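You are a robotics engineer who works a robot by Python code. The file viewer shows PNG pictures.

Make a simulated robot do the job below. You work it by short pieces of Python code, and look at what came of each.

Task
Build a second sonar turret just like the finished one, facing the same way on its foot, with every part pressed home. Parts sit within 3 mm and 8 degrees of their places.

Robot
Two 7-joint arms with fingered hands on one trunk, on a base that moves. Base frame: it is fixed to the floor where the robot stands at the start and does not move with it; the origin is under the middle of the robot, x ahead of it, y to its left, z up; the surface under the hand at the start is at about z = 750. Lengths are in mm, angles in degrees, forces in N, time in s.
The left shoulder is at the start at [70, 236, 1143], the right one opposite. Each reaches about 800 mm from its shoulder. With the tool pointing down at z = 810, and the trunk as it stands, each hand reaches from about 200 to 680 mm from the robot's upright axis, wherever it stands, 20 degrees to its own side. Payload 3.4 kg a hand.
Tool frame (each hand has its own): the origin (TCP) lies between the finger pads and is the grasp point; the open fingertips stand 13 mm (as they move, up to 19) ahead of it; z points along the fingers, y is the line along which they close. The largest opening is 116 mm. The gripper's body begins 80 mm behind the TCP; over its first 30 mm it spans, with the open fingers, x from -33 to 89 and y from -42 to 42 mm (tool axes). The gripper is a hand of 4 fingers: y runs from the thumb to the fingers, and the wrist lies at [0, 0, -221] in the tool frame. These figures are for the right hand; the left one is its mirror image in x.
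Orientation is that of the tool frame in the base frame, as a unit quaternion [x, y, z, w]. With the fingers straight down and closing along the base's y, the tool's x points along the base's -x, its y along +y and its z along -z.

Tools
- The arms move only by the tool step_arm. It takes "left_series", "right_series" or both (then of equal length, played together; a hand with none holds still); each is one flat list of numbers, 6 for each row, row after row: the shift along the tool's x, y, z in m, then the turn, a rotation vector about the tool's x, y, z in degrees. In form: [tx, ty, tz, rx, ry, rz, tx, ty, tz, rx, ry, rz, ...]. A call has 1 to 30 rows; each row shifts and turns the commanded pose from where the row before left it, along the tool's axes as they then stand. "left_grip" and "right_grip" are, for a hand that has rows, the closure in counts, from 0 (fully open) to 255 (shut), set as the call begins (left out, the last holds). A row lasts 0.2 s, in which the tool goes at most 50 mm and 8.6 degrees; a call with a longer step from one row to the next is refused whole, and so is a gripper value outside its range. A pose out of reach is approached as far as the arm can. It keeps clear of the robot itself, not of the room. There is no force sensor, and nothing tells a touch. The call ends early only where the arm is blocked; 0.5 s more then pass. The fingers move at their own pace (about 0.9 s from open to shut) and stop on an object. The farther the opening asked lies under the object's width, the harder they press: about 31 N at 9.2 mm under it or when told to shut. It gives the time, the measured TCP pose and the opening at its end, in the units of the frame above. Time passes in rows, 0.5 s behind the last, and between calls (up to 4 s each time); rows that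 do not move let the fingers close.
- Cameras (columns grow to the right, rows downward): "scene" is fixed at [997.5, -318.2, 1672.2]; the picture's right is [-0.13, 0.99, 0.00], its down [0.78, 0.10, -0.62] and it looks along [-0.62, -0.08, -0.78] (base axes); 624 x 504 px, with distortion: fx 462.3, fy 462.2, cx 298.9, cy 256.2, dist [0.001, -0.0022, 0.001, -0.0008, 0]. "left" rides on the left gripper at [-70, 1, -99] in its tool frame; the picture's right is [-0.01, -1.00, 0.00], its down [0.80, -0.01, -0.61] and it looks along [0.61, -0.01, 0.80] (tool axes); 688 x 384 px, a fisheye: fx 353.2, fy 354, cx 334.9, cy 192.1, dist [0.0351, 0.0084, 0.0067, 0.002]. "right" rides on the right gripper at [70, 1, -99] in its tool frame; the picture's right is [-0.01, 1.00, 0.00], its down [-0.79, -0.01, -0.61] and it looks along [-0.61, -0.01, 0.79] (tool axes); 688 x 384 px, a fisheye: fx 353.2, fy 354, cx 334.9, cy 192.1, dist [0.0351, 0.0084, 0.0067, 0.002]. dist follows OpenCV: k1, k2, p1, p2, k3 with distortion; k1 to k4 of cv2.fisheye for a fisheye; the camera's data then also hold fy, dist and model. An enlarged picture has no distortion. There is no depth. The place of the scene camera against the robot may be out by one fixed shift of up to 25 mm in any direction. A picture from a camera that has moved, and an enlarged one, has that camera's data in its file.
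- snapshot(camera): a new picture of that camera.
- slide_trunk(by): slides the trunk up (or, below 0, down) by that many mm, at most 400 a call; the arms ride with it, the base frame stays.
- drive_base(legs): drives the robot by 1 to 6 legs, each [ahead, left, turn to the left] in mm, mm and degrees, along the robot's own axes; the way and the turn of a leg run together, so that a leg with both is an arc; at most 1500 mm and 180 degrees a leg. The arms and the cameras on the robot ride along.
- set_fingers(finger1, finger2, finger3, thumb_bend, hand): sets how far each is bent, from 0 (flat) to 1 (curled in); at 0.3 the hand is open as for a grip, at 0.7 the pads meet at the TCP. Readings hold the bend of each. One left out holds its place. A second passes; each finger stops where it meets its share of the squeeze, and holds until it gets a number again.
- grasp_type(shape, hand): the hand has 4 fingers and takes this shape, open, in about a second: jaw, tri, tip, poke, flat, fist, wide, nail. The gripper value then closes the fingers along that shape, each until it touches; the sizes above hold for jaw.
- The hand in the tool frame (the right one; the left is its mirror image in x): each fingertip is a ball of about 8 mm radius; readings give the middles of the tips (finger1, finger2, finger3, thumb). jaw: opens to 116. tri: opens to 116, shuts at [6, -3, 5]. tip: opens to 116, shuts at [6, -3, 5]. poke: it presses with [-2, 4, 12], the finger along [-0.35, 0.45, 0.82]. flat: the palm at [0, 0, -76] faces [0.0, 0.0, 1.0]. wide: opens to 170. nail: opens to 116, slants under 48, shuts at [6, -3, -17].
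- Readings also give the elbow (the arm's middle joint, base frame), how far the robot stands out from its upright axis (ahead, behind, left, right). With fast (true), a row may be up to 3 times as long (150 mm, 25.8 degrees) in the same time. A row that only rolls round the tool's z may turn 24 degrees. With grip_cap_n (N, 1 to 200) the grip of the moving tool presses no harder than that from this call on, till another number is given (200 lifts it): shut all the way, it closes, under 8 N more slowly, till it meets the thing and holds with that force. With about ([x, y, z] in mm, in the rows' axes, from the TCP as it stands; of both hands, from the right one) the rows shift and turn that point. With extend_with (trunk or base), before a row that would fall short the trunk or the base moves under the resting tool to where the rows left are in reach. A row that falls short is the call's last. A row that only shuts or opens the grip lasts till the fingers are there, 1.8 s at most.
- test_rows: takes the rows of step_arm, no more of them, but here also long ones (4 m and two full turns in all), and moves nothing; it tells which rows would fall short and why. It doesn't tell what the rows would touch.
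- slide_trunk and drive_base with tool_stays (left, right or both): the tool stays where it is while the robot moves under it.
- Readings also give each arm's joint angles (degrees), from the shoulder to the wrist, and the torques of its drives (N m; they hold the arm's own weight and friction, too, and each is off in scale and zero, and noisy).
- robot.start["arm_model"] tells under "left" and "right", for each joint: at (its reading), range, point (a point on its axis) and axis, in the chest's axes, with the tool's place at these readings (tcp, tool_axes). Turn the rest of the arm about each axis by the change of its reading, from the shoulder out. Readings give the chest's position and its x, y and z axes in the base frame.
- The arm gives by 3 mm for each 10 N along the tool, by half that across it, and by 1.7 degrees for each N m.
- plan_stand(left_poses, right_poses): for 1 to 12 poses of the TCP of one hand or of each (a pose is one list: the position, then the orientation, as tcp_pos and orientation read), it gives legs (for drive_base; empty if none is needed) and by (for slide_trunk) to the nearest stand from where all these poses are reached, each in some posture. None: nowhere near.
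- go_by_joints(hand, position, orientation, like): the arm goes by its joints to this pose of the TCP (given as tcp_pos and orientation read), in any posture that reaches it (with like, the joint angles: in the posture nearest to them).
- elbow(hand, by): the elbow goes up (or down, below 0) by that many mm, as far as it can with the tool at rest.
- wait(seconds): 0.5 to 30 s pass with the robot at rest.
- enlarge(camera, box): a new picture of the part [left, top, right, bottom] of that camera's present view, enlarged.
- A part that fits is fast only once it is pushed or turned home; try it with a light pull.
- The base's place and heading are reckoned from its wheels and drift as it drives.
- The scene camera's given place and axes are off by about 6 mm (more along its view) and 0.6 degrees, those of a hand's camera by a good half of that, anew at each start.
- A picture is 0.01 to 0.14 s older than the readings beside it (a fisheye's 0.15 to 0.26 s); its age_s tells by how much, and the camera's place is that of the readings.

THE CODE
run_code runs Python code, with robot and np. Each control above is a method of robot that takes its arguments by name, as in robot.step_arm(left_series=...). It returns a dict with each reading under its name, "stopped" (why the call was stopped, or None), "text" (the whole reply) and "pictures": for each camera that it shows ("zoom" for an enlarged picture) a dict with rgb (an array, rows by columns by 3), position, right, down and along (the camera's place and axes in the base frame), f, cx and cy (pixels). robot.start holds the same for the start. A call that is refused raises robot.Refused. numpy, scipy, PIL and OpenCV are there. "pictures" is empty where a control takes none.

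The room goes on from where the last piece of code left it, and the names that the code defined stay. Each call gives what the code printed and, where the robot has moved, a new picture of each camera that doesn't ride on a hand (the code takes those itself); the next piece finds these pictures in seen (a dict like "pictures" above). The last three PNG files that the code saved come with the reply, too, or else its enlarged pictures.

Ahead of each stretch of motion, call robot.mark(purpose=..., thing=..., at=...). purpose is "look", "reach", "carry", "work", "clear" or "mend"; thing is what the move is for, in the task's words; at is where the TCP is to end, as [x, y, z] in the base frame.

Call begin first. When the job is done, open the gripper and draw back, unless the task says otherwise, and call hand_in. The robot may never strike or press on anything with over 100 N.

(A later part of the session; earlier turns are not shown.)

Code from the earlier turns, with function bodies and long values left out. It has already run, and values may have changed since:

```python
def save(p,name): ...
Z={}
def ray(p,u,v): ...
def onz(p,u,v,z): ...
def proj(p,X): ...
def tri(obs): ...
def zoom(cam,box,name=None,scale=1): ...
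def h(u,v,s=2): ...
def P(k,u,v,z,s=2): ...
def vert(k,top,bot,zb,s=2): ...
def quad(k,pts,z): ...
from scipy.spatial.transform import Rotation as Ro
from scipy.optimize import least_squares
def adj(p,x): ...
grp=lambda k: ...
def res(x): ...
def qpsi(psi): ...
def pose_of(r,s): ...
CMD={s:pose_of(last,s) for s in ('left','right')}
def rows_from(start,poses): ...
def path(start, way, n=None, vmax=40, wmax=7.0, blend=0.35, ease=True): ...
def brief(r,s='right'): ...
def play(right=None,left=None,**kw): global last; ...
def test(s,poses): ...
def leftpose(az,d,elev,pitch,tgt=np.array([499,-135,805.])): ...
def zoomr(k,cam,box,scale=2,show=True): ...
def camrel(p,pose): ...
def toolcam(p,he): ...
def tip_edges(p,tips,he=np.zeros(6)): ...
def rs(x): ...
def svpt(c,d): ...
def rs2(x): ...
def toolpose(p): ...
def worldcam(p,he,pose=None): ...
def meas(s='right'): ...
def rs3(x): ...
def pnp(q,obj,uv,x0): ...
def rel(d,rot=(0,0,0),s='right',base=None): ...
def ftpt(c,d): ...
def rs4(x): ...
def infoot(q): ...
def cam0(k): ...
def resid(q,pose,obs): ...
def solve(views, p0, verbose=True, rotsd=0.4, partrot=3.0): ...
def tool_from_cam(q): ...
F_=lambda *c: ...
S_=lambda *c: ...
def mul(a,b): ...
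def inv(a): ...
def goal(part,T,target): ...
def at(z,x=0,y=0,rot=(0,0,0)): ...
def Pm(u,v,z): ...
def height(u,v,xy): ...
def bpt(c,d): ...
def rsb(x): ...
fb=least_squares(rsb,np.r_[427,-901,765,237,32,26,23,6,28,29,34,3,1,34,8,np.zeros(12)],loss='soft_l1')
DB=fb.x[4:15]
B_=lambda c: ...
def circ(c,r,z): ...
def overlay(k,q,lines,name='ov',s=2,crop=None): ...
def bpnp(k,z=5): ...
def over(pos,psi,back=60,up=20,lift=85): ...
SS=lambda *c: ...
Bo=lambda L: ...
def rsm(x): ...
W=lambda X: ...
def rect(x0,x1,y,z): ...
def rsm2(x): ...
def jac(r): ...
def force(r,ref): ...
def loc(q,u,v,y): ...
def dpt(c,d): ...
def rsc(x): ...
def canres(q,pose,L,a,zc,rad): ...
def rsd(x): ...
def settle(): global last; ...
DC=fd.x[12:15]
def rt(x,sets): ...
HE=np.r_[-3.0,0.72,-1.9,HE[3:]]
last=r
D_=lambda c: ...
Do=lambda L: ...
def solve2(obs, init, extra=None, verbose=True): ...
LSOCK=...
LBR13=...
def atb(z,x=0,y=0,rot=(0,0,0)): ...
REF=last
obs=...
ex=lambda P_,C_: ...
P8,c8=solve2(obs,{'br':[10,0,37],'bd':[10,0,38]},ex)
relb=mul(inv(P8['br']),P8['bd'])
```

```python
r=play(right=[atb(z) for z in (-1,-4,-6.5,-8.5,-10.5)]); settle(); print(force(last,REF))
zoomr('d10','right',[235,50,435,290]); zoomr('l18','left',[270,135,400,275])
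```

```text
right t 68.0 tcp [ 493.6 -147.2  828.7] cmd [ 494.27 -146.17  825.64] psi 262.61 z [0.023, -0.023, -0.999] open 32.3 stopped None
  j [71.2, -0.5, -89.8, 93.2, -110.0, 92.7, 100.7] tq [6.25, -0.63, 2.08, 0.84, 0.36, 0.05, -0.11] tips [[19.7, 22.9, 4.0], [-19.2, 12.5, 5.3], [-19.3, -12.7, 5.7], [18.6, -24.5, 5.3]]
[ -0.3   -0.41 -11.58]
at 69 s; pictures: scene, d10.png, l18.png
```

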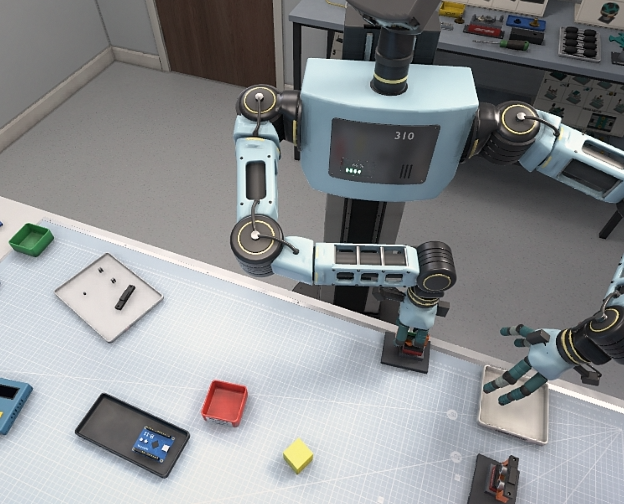

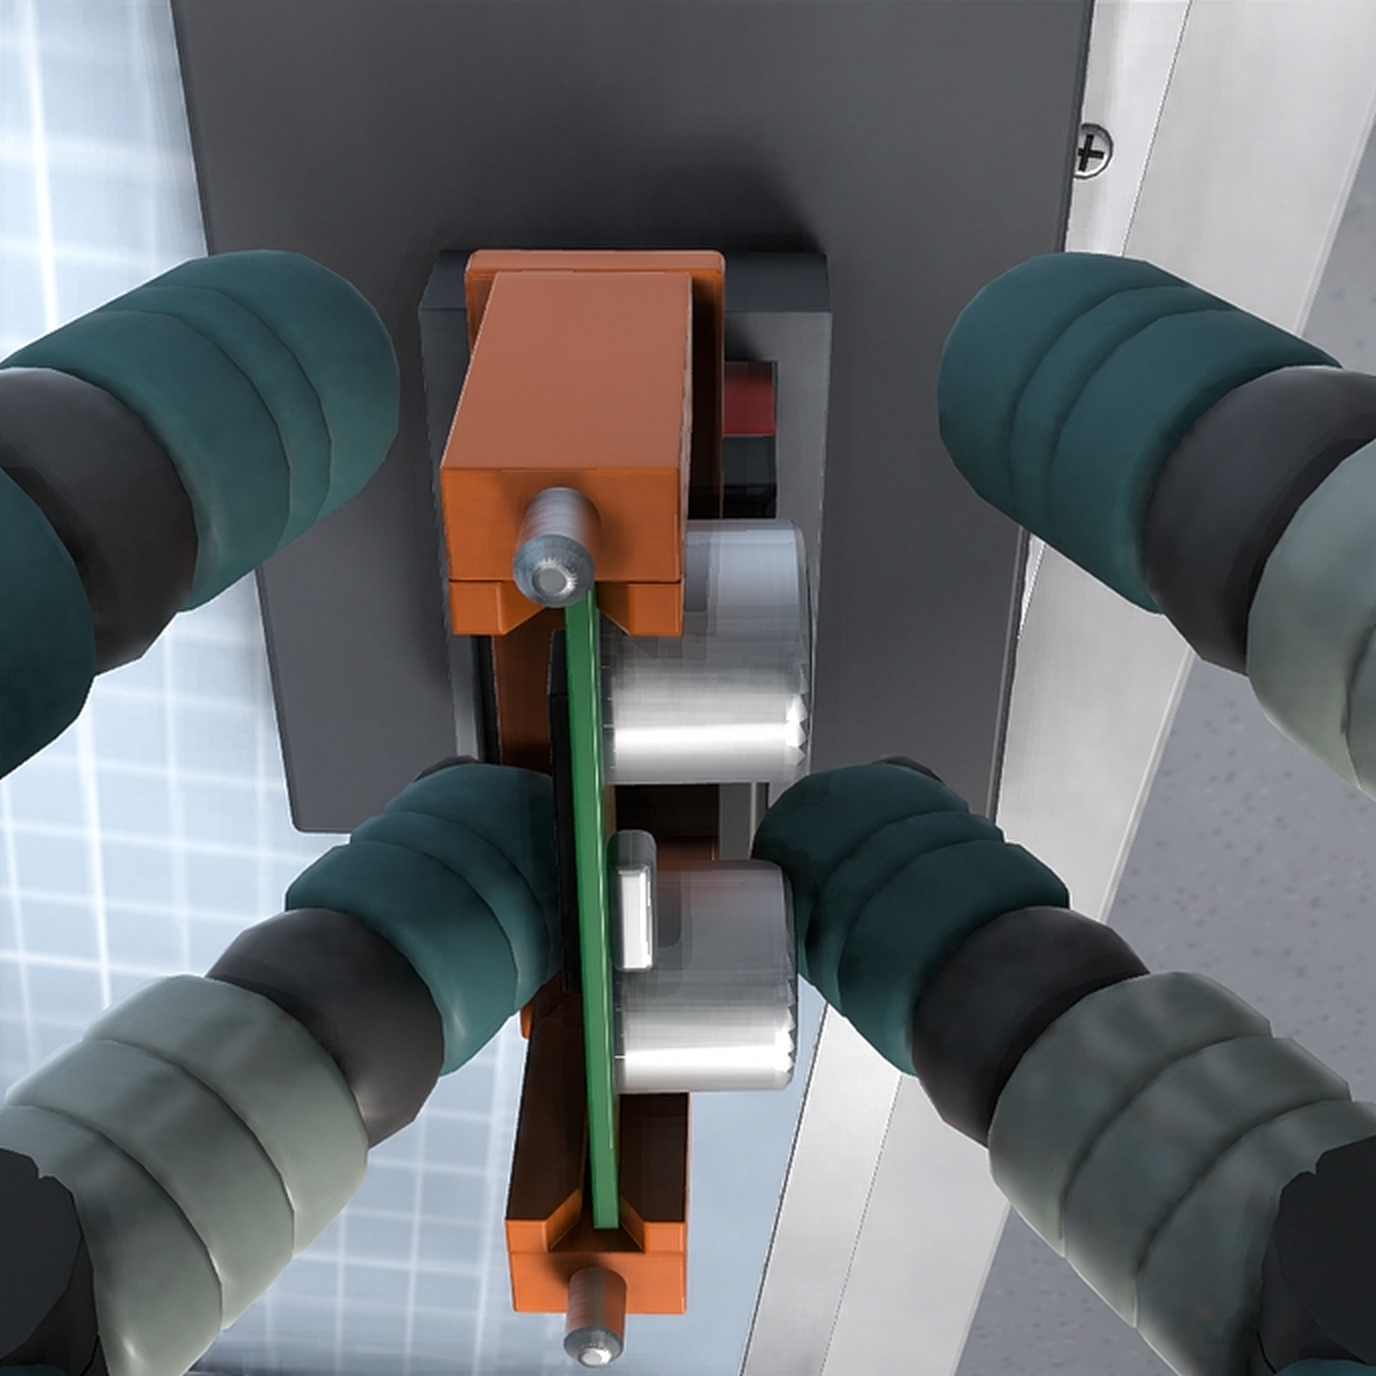

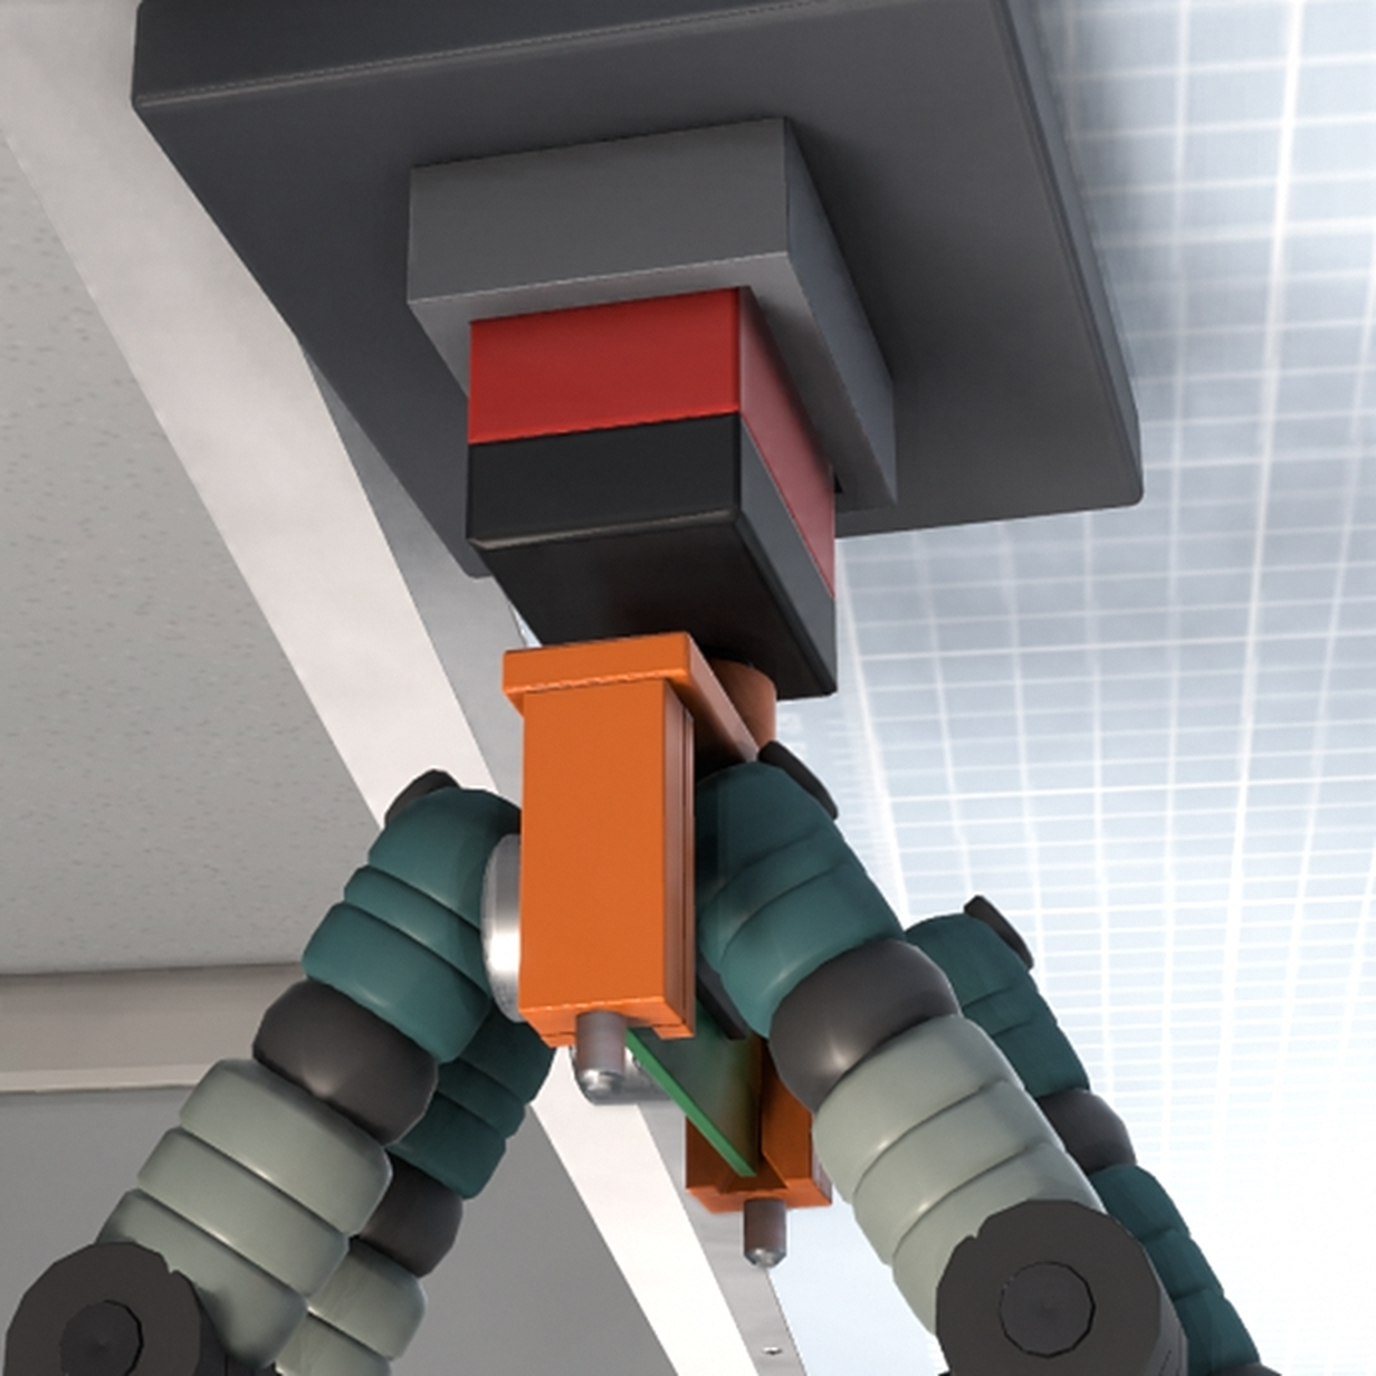

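```python
play(right=[atb(-7),atb(-4.5)])
r=robot.set_fingers(finger2=0.58,finger3=0.625,thumb_bend=0.54,hand='right'); last=r; brief(r)
y3=r['right_fingertips'][2][1]; dy=-(-4.85-y3); print(dy)
robot.mark(purpose='reach',thing='sonar board',at=[480,-154,858])
pp=[atb(2),atb(13),atb(24),atb(30,3,dy*0.3),atb(30,8,dy*0.8),atb(27,10.4,dy)]
play(right=pp); settle()
zoomr('d11','right',[215,80,455,340]); zoomr('l19','left',[290,190,390,300])
```

```text
right t 69.3 tcp [ 493.1 -146.7  829.7] cmd [ 494.27 -146.13  831.64] psi 262.60 z [0.019, -0.028, -0.999] open 32.3 stopped None
  j [71.5, -0.6, -89.6, 93.2, -109.6, 93.1, 100.7] tq [9.71, -2.17, 5.47, 1.47, 0.11, 0.24, -0.04] tips [[19.7, 22.9, 4.0], [-19.2, 12.5, 5.3], [-19.3, -12.7, 5.7], [18.6, -24.5, 5.3]]
right t 70.3 tcp [ 493.1 -146.9  829.8] cmd [ 494.27 -146.13  831.64] psi 262.44 z [0.021, -0.033, -0.999] open 39.3 stopped None
  j [71.5, -0.7, -89.7, 93.1, -109.6, 93.2, 100.7] tq [9.59, -2.05, 5.82, 1.93, 0.05, 0.09, -0.08] tips [[19.7, 22.9, 4.0], [-19.2, 26.7, 5.7], [-18.6, -20.5, 4.7], [18.3, -30.8, 4.4]]
-15.65
right t 72.1 tcp [ 475.  -154.9  862.9] cmd [ 477.38 -154.11  863.21] psi 262.44 z [0.021, -0.033, -0.999] open 39.3 stopped None
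  j [73.6, 0.7, -86.9, 99.6, -106.8, 97.2, 104.8] tq [9.0, -1.68, 5.75, 1.38, 0.03, 0.05, -0.11] tips [[19.7, 22.9, 4.0], [-19.2, 26.7, 5.7], [-19.0, -19.5, 5.2], [18.3, -30.8, 4.4]]
at 73 s; pictures: scene, d11.png, l19.png
```

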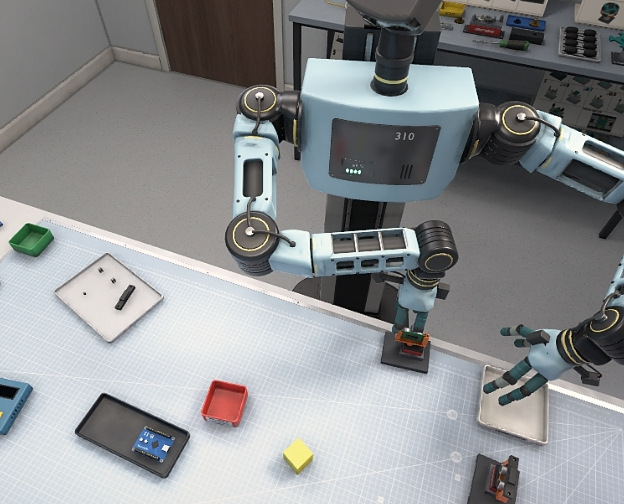

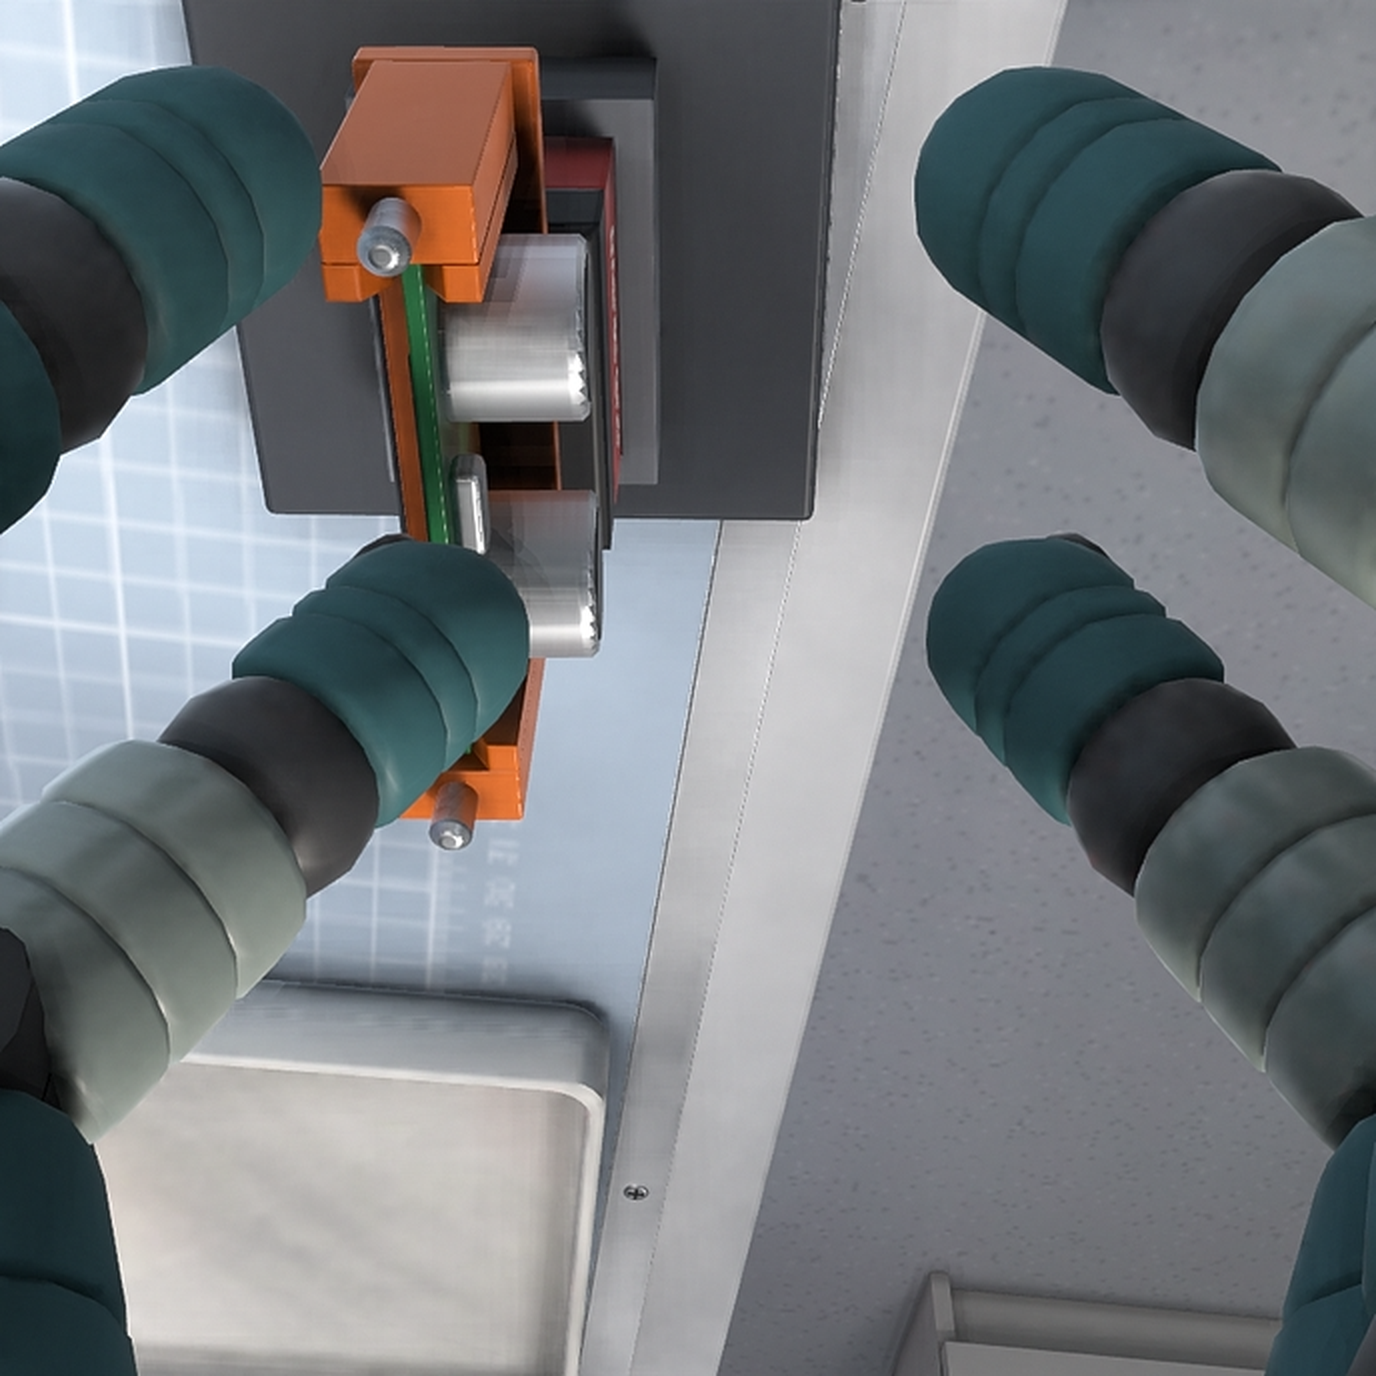

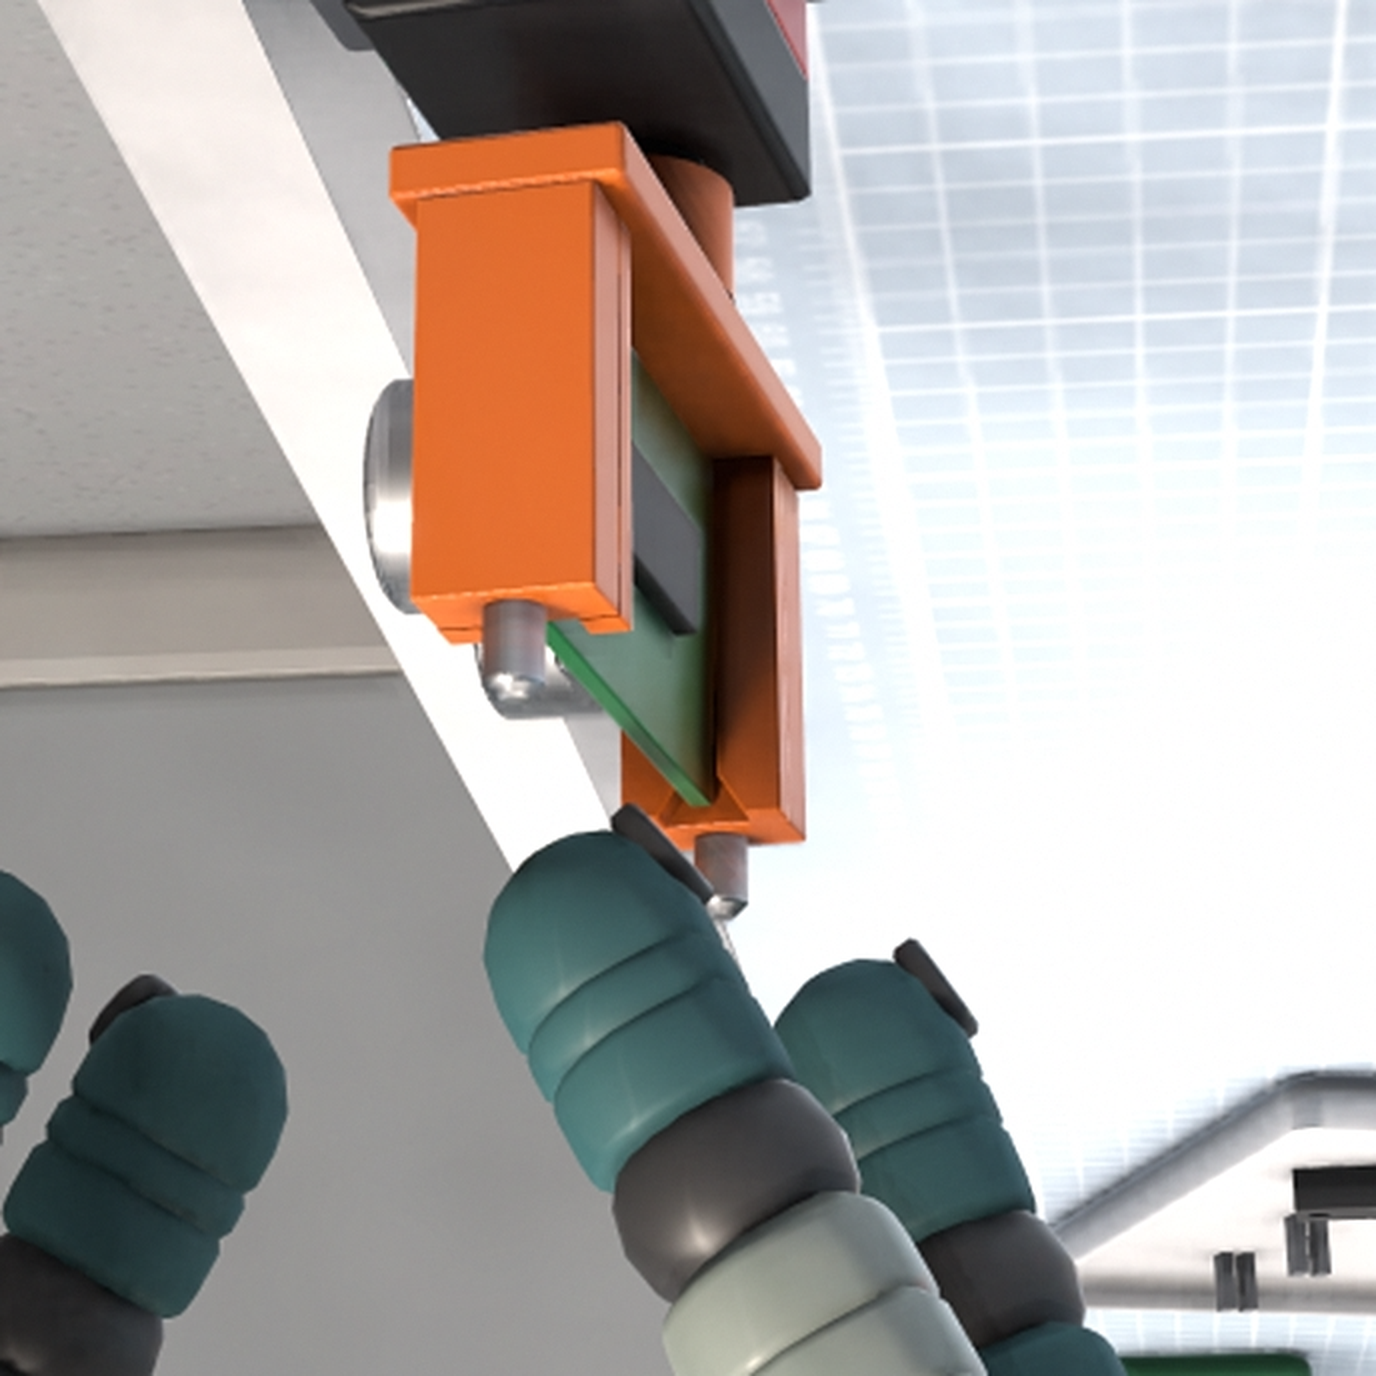

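```python
obs=[('d11','r',None,[(F_('o',1,-1),655,99),(F_('ob',1,-1),656,58),(F_('o',-1,-1),659,484)]),
     ('d11','r','br',Bo([('xo w H',320,184),('xo -w H',472,186),('xi w H',328,302),('xi -w H',481,303),('xo w 0',372,60),('xo -w 0',510,62),('xp 0 Hp',383,256),('-xo -w H',523,820),('-xp 0 Hp',451,839)])),
     ('l19','l','br',Bo([('-xo -w H',412,597),('-xo w H',593,582),('-xi w H',632,629),('-xo -w 0',418,199),('-xo w 0',592,181),('-xp 0 Hp',514,694),('xp 0 Hp',722,914),('xi w 0',772,456),('xo w H',805,839)]))]
P9,c9=solve2(obs,{'br':[10,0,37]},verbose=False); print(P9['br'][0])
X,e=tri([(c9['d11'],*h(428,643)),(c9['l19'],*h(596,943))]); print('ball in bracket',inv(P9['br'])[0]+P9['br'][1].inv().apply(X),e)
Tn=tool_from_cam(c9['d11']); print(mul(inv(P9['br']),Tn)[0]+mul(inv(P9['br']),Tn)[1].apply([-19,-19.8,5]))
```

```text
[10.    0.09 37.59]
ball in bracket [ 0.5  -2.08 41.61] [0.26, 0.26]
[-0.84 -1.29 39.86]
at 73 s; pictures: none, as the robot has not moved
```

```python
robot.mark(purpose='work',thing='sonar board',at=[479,-154,853])
REF=last; y=dy+1.4
play(right=[atb(z,10.4,y) for z in (24,20,17,14,11.5,9.5)]); settle(); print(force(last,REF))
zoomr('l20','left',[290,190,390,300])
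```

```text
right t 74.4 tcp [ 478.9 -155.9  850.9] cmd [ 478.76 -154.42  845.71] psi 262.44 z [0.031, -0.02, -0.999] open 39.3 stopped None
  j [72.8, 1.4, -88.2, 99.5, -108.5, 95.4, 104.5] tq [4.47, -0.51, 0.56, 0.88, 0.77, -0.23, -0.12] tips [[19.7, 22.9, 4.0], [-19.2, 26.7, 5.7], [-19.0, -16.6, 3.7], [18.3, -30.8, 4.4]]
[  0.13  -2.34 -17.49]
at 75 s; pictures: scene, l20.png
```

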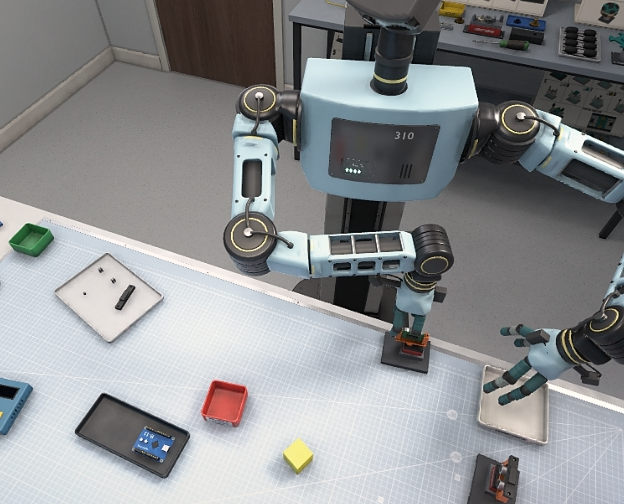

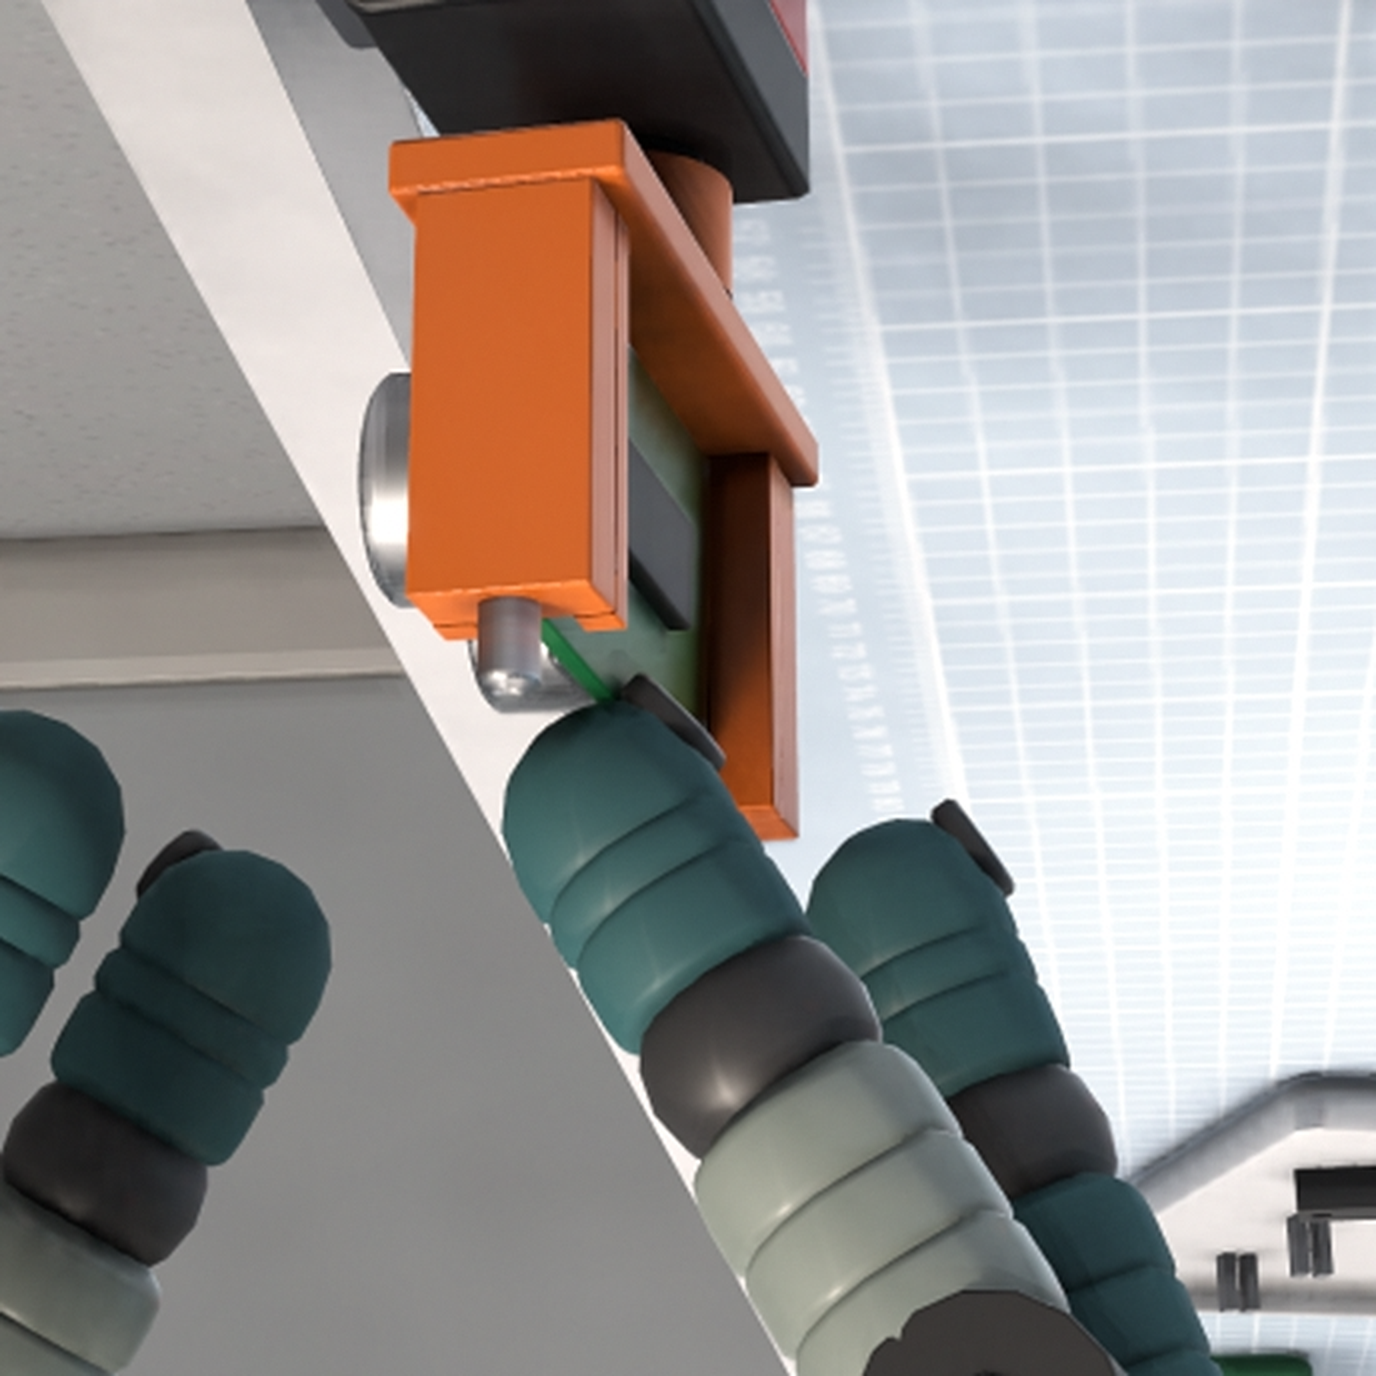

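```python
play(right=[atb(8,10.4,y+0.4),atb(6.3,10.4,y+0.8)]); print(force(last,REF))
zoomr('l21','left',[290,190,390,300])
# cap bar from the settled picture d4 (bar frame: origin bottom centre)
q=adj(worldcam(Z['d4'],HE),np.zeros(6))
KN=['L','W','H','xh']
def kpt(c,d):
    g=lambda s:0 if s=='0' else (-d[KN.index(s[1:])] if s[0]=='-' else d[KN.index(s)])
    return np.array([g(s) for s in c.split()],float)
KO={'d4':[('L W 0',812,1076),('L W H',818,1151),('L -W H',865,1234),('-L W 0',197,1237),('-L W H',180,1310),('xh 0 H',790,1205),('-xh 0 H',256,1338)],
    'b':[('L W H',863,116),('L -W H',952,140),('-L -W H',690,553),('-L W H',596,523),('-L -W 0',710,585),('L -W 0',972,176),('-L W 0',616,558),('xh 0 H',889,155),('-xh 0 H',662,505)]}
Qk={'d4':q,'b':adj(Z['b'],fb.x[21:27])}
def rsk(x):
    r=[]
    for i,k in enumerate(KO):
        qq=adj(Qk[k],x[8+6*i:14+6*i])
        for c,u,v in KO[k]: r+=list((proj(qq,x[:3]+Ro.from_euler('z',x[3],degrees=True).apply(kpt(c,x[4:8])))[0]-h(u,v))/0.7)
        r+=list(x[8+6*i:11+6*i]/(0.7,2)[i])+list(x[11+6*i:14+6*i]/0.25)
    return np.r_[r,(x[7]-DB[5])/0.05]
fk=least_squares(rsk,np.r_[428,-798,753,169,34,7,8,29,np.zeros(12)],loss='soft_l1'); DK=fk.x[4:8]; print(fk.x[:8],fk.x[8:].reshape(2,6),np.round(fk.fun,1))
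```

```text
right t 76.0 tcp [ 479.6 -155.7  850.2] cmd [ 479.55 -154.55  842.51] psi 262.45 z [0.036, -0.017, -0.999] open 39.3 stopped None
  j [72.7, 1.5, -88.3, 99.4, -108.8, 95.1, 104.3] tq [3.05, -0.53, -0.4, 0.13, 0.74, -0.45, -0.16] tips [[19.7, 22.9, 4.0], [-19.2, 26.7, 5.7], [-19.0, -16.3, 2.2], [18.3, -30.8, 4.4]]
[ -1.5   -2.04 -22.14]
[ 426.73 -797.74  756.48  169.25   33.9     6.88    8.62   28.94] [[ 0.05  0.05 -0.04 -0.02 -0.15  0.32]
 [-0.42 -0.45  0.33 -0.22 -0.03 -0.28]] [-0.3 -0.  -1.2 -0.6  0.1  0.2  0.1  0.2 -0.7  0.8  1.2  0.2  0.8 -0.8  0.1  0.1 -0.1 -0.1 -0.6  1.3 -0.1 -0.4  1.1 -0.2 -0.6 -2.6 -0.2  0.1 -0.5
 -0.2 -0.4  0.3  0.3  0.5  0.2  1.1  0.3  0.2 -0.2 -0.2  0.2 -0.9 -0.1 -1.1  0.1]
at 76 s; pictures: scene, l21.png
```

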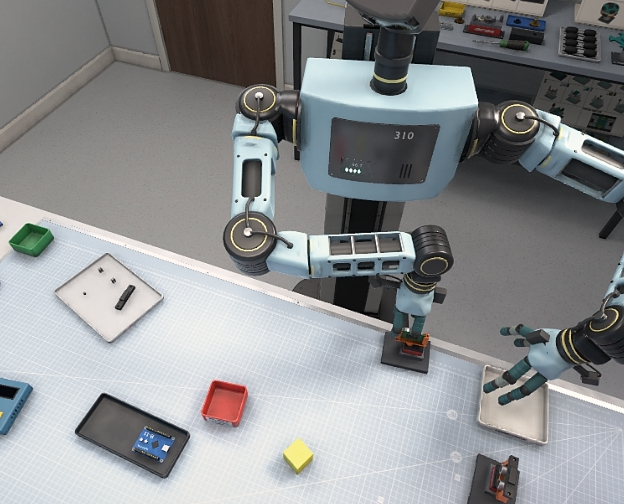

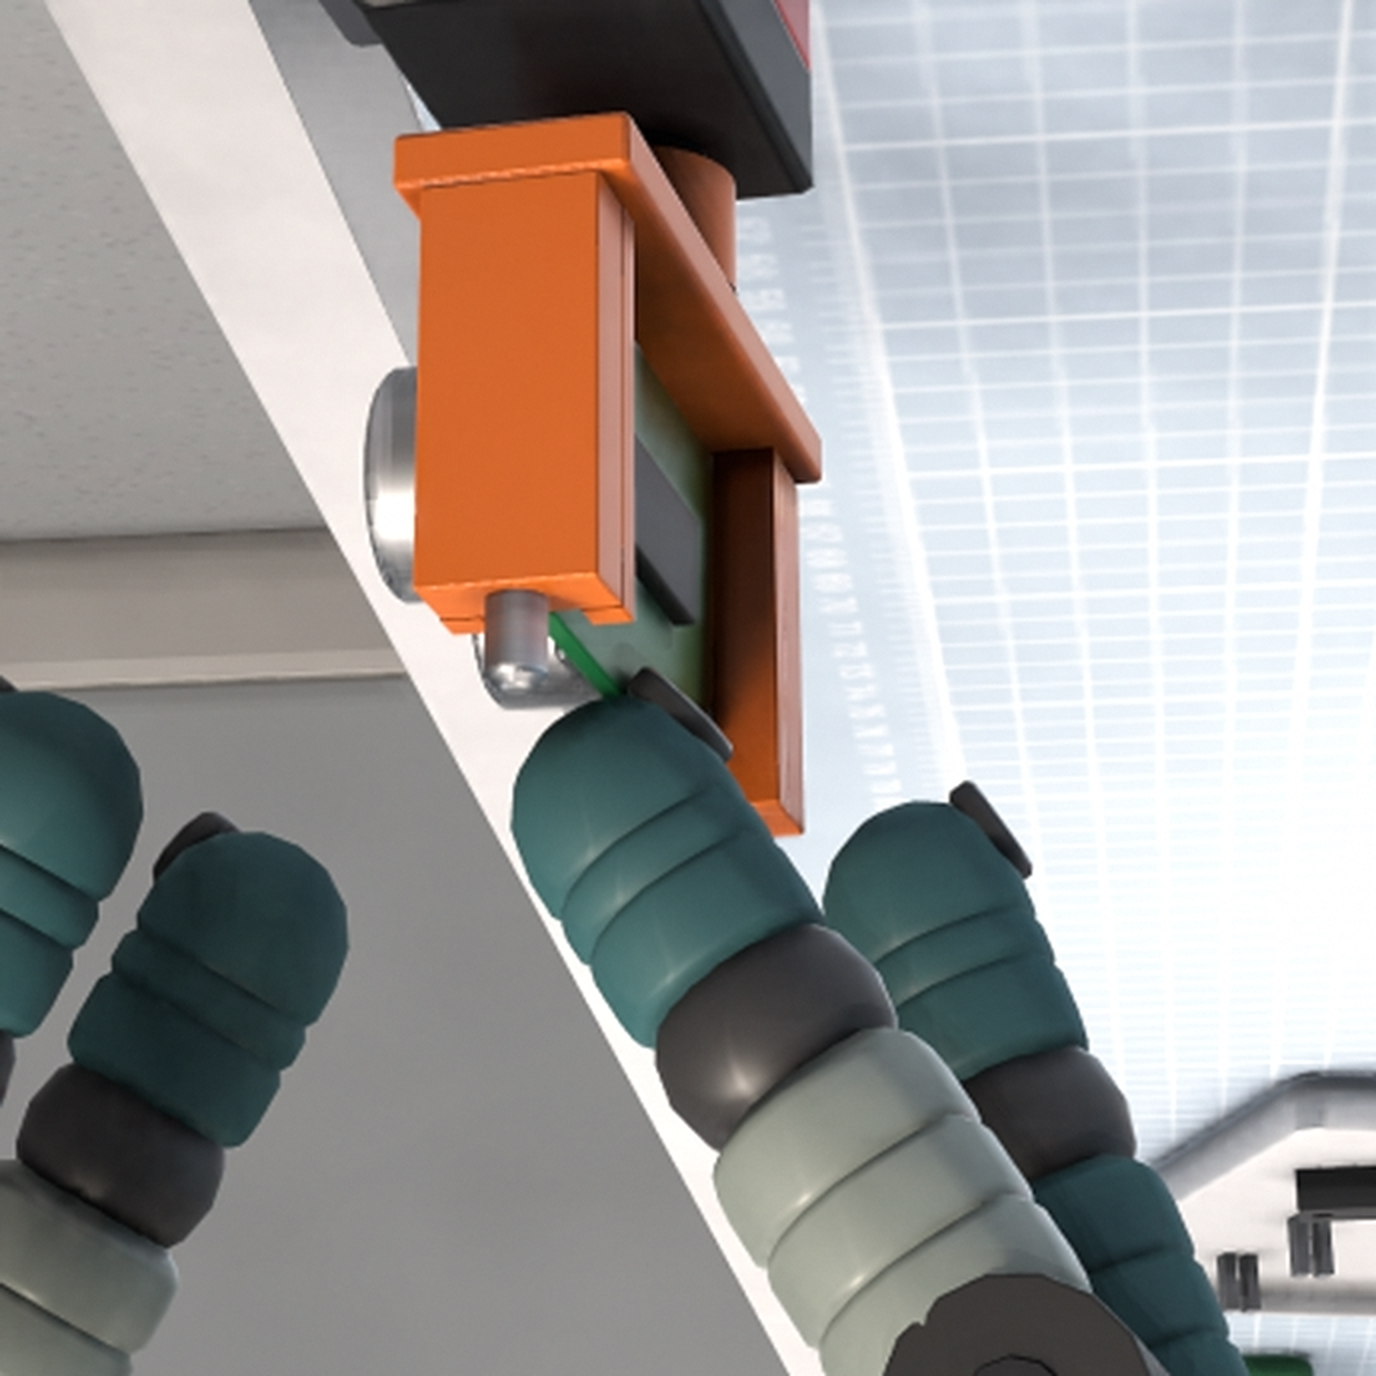

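```python
robot.mark(purpose='reach',thing='cap bar',at=[427,-798,768])
p0,R0=CMD['right']
up=[(p0+[0,0,8],R0),(p0+[0,0,24],R0)]
play(right=up[:1]+[atb(22,10.4,y)])
p0,R0=CMD['right']
pp=path(CMD['right'],[(p0+[0,0,45],R0),([478,-520,885],qpsi(212)),([430,-785,850],qpsi(169.3)),([426.7,-797.7,812],qpsi(169.3))],vmax=46,wmax=7.5,blend=0.45)
print(len(pp)); test('right',pp)
r=play(right=pp,right_grip=184); settle(); brief(last)
zoomr('k1','right',[235,20,435,270]); zoomr('l22','left',[270,135,400,275])
```

```text
right t 77.0 tcp [ 478.5 -155.5  856.1] cmd [ 478.77 -154.33  858.21] psi 262.60 z [0.021, -0.027, -0.999] open 39.3 stopped None
  j [73.3, 1.1, -87.5, 99.3, -107.2, 96.5, 104.3] tq [9.87, -1.65, 5.97, 1.41, 0.11, 0.2, -0.12] tips [[19.7, 22.9, 4.0], [-19.2, 26.7, 5.7], [-18.1, -20.3, 5.8], [18.3, -30.8, 4.4]]
18
every row is in reach
right fingertips at the last pose, as now bent (base frame): [[412.0, -773.0, 808.0], [450.0, -776.0, 807.0], [441.0, -823.0, 806.0], [402.0, -826.0, 807.0]]
right t 81.8 tcp [ 426.6 -799.   812.7] cmd [ 426.7 -797.7  812. ] psi 169.45 z [0.003, -0.006, -1.0] open 32.4 stopped None
  j [60.2, 109.9, -88.1, 105.4, -87.4, 61.9, 95.4] tq [1.66, 5.96, 5.61, -0.17, 0.04, 0.16, -0.05] tips [[19.1, 24.1, 4.4], [-19.6, 25.2, 4.5], [-19.2, -24.2, 5.0], [18.7, -25.7, 4.5]]
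right t 82.3 tcp [ 426.6 -798.9  812.7] cmd [ 426.7 -797.7  812. ] psi 169.45 z [0.003, -0.006, -1.0] open 32.4 stopped None
  j [60.2, 109.9, -88.1, 105.4, -87.4, 61.9, 95.4] tq [1.94, 5.93, 5.48, -0.53, 0.06, 0.1, -0.07] tips [[19.1, 24.1, 4.4], [-19.6, 25.2, 4.5], [-19.2, -24.2, 5.0], [18.7, -25.7, 4.5]]
at 82 s; pictures: scene, k1.png, l22.png
```

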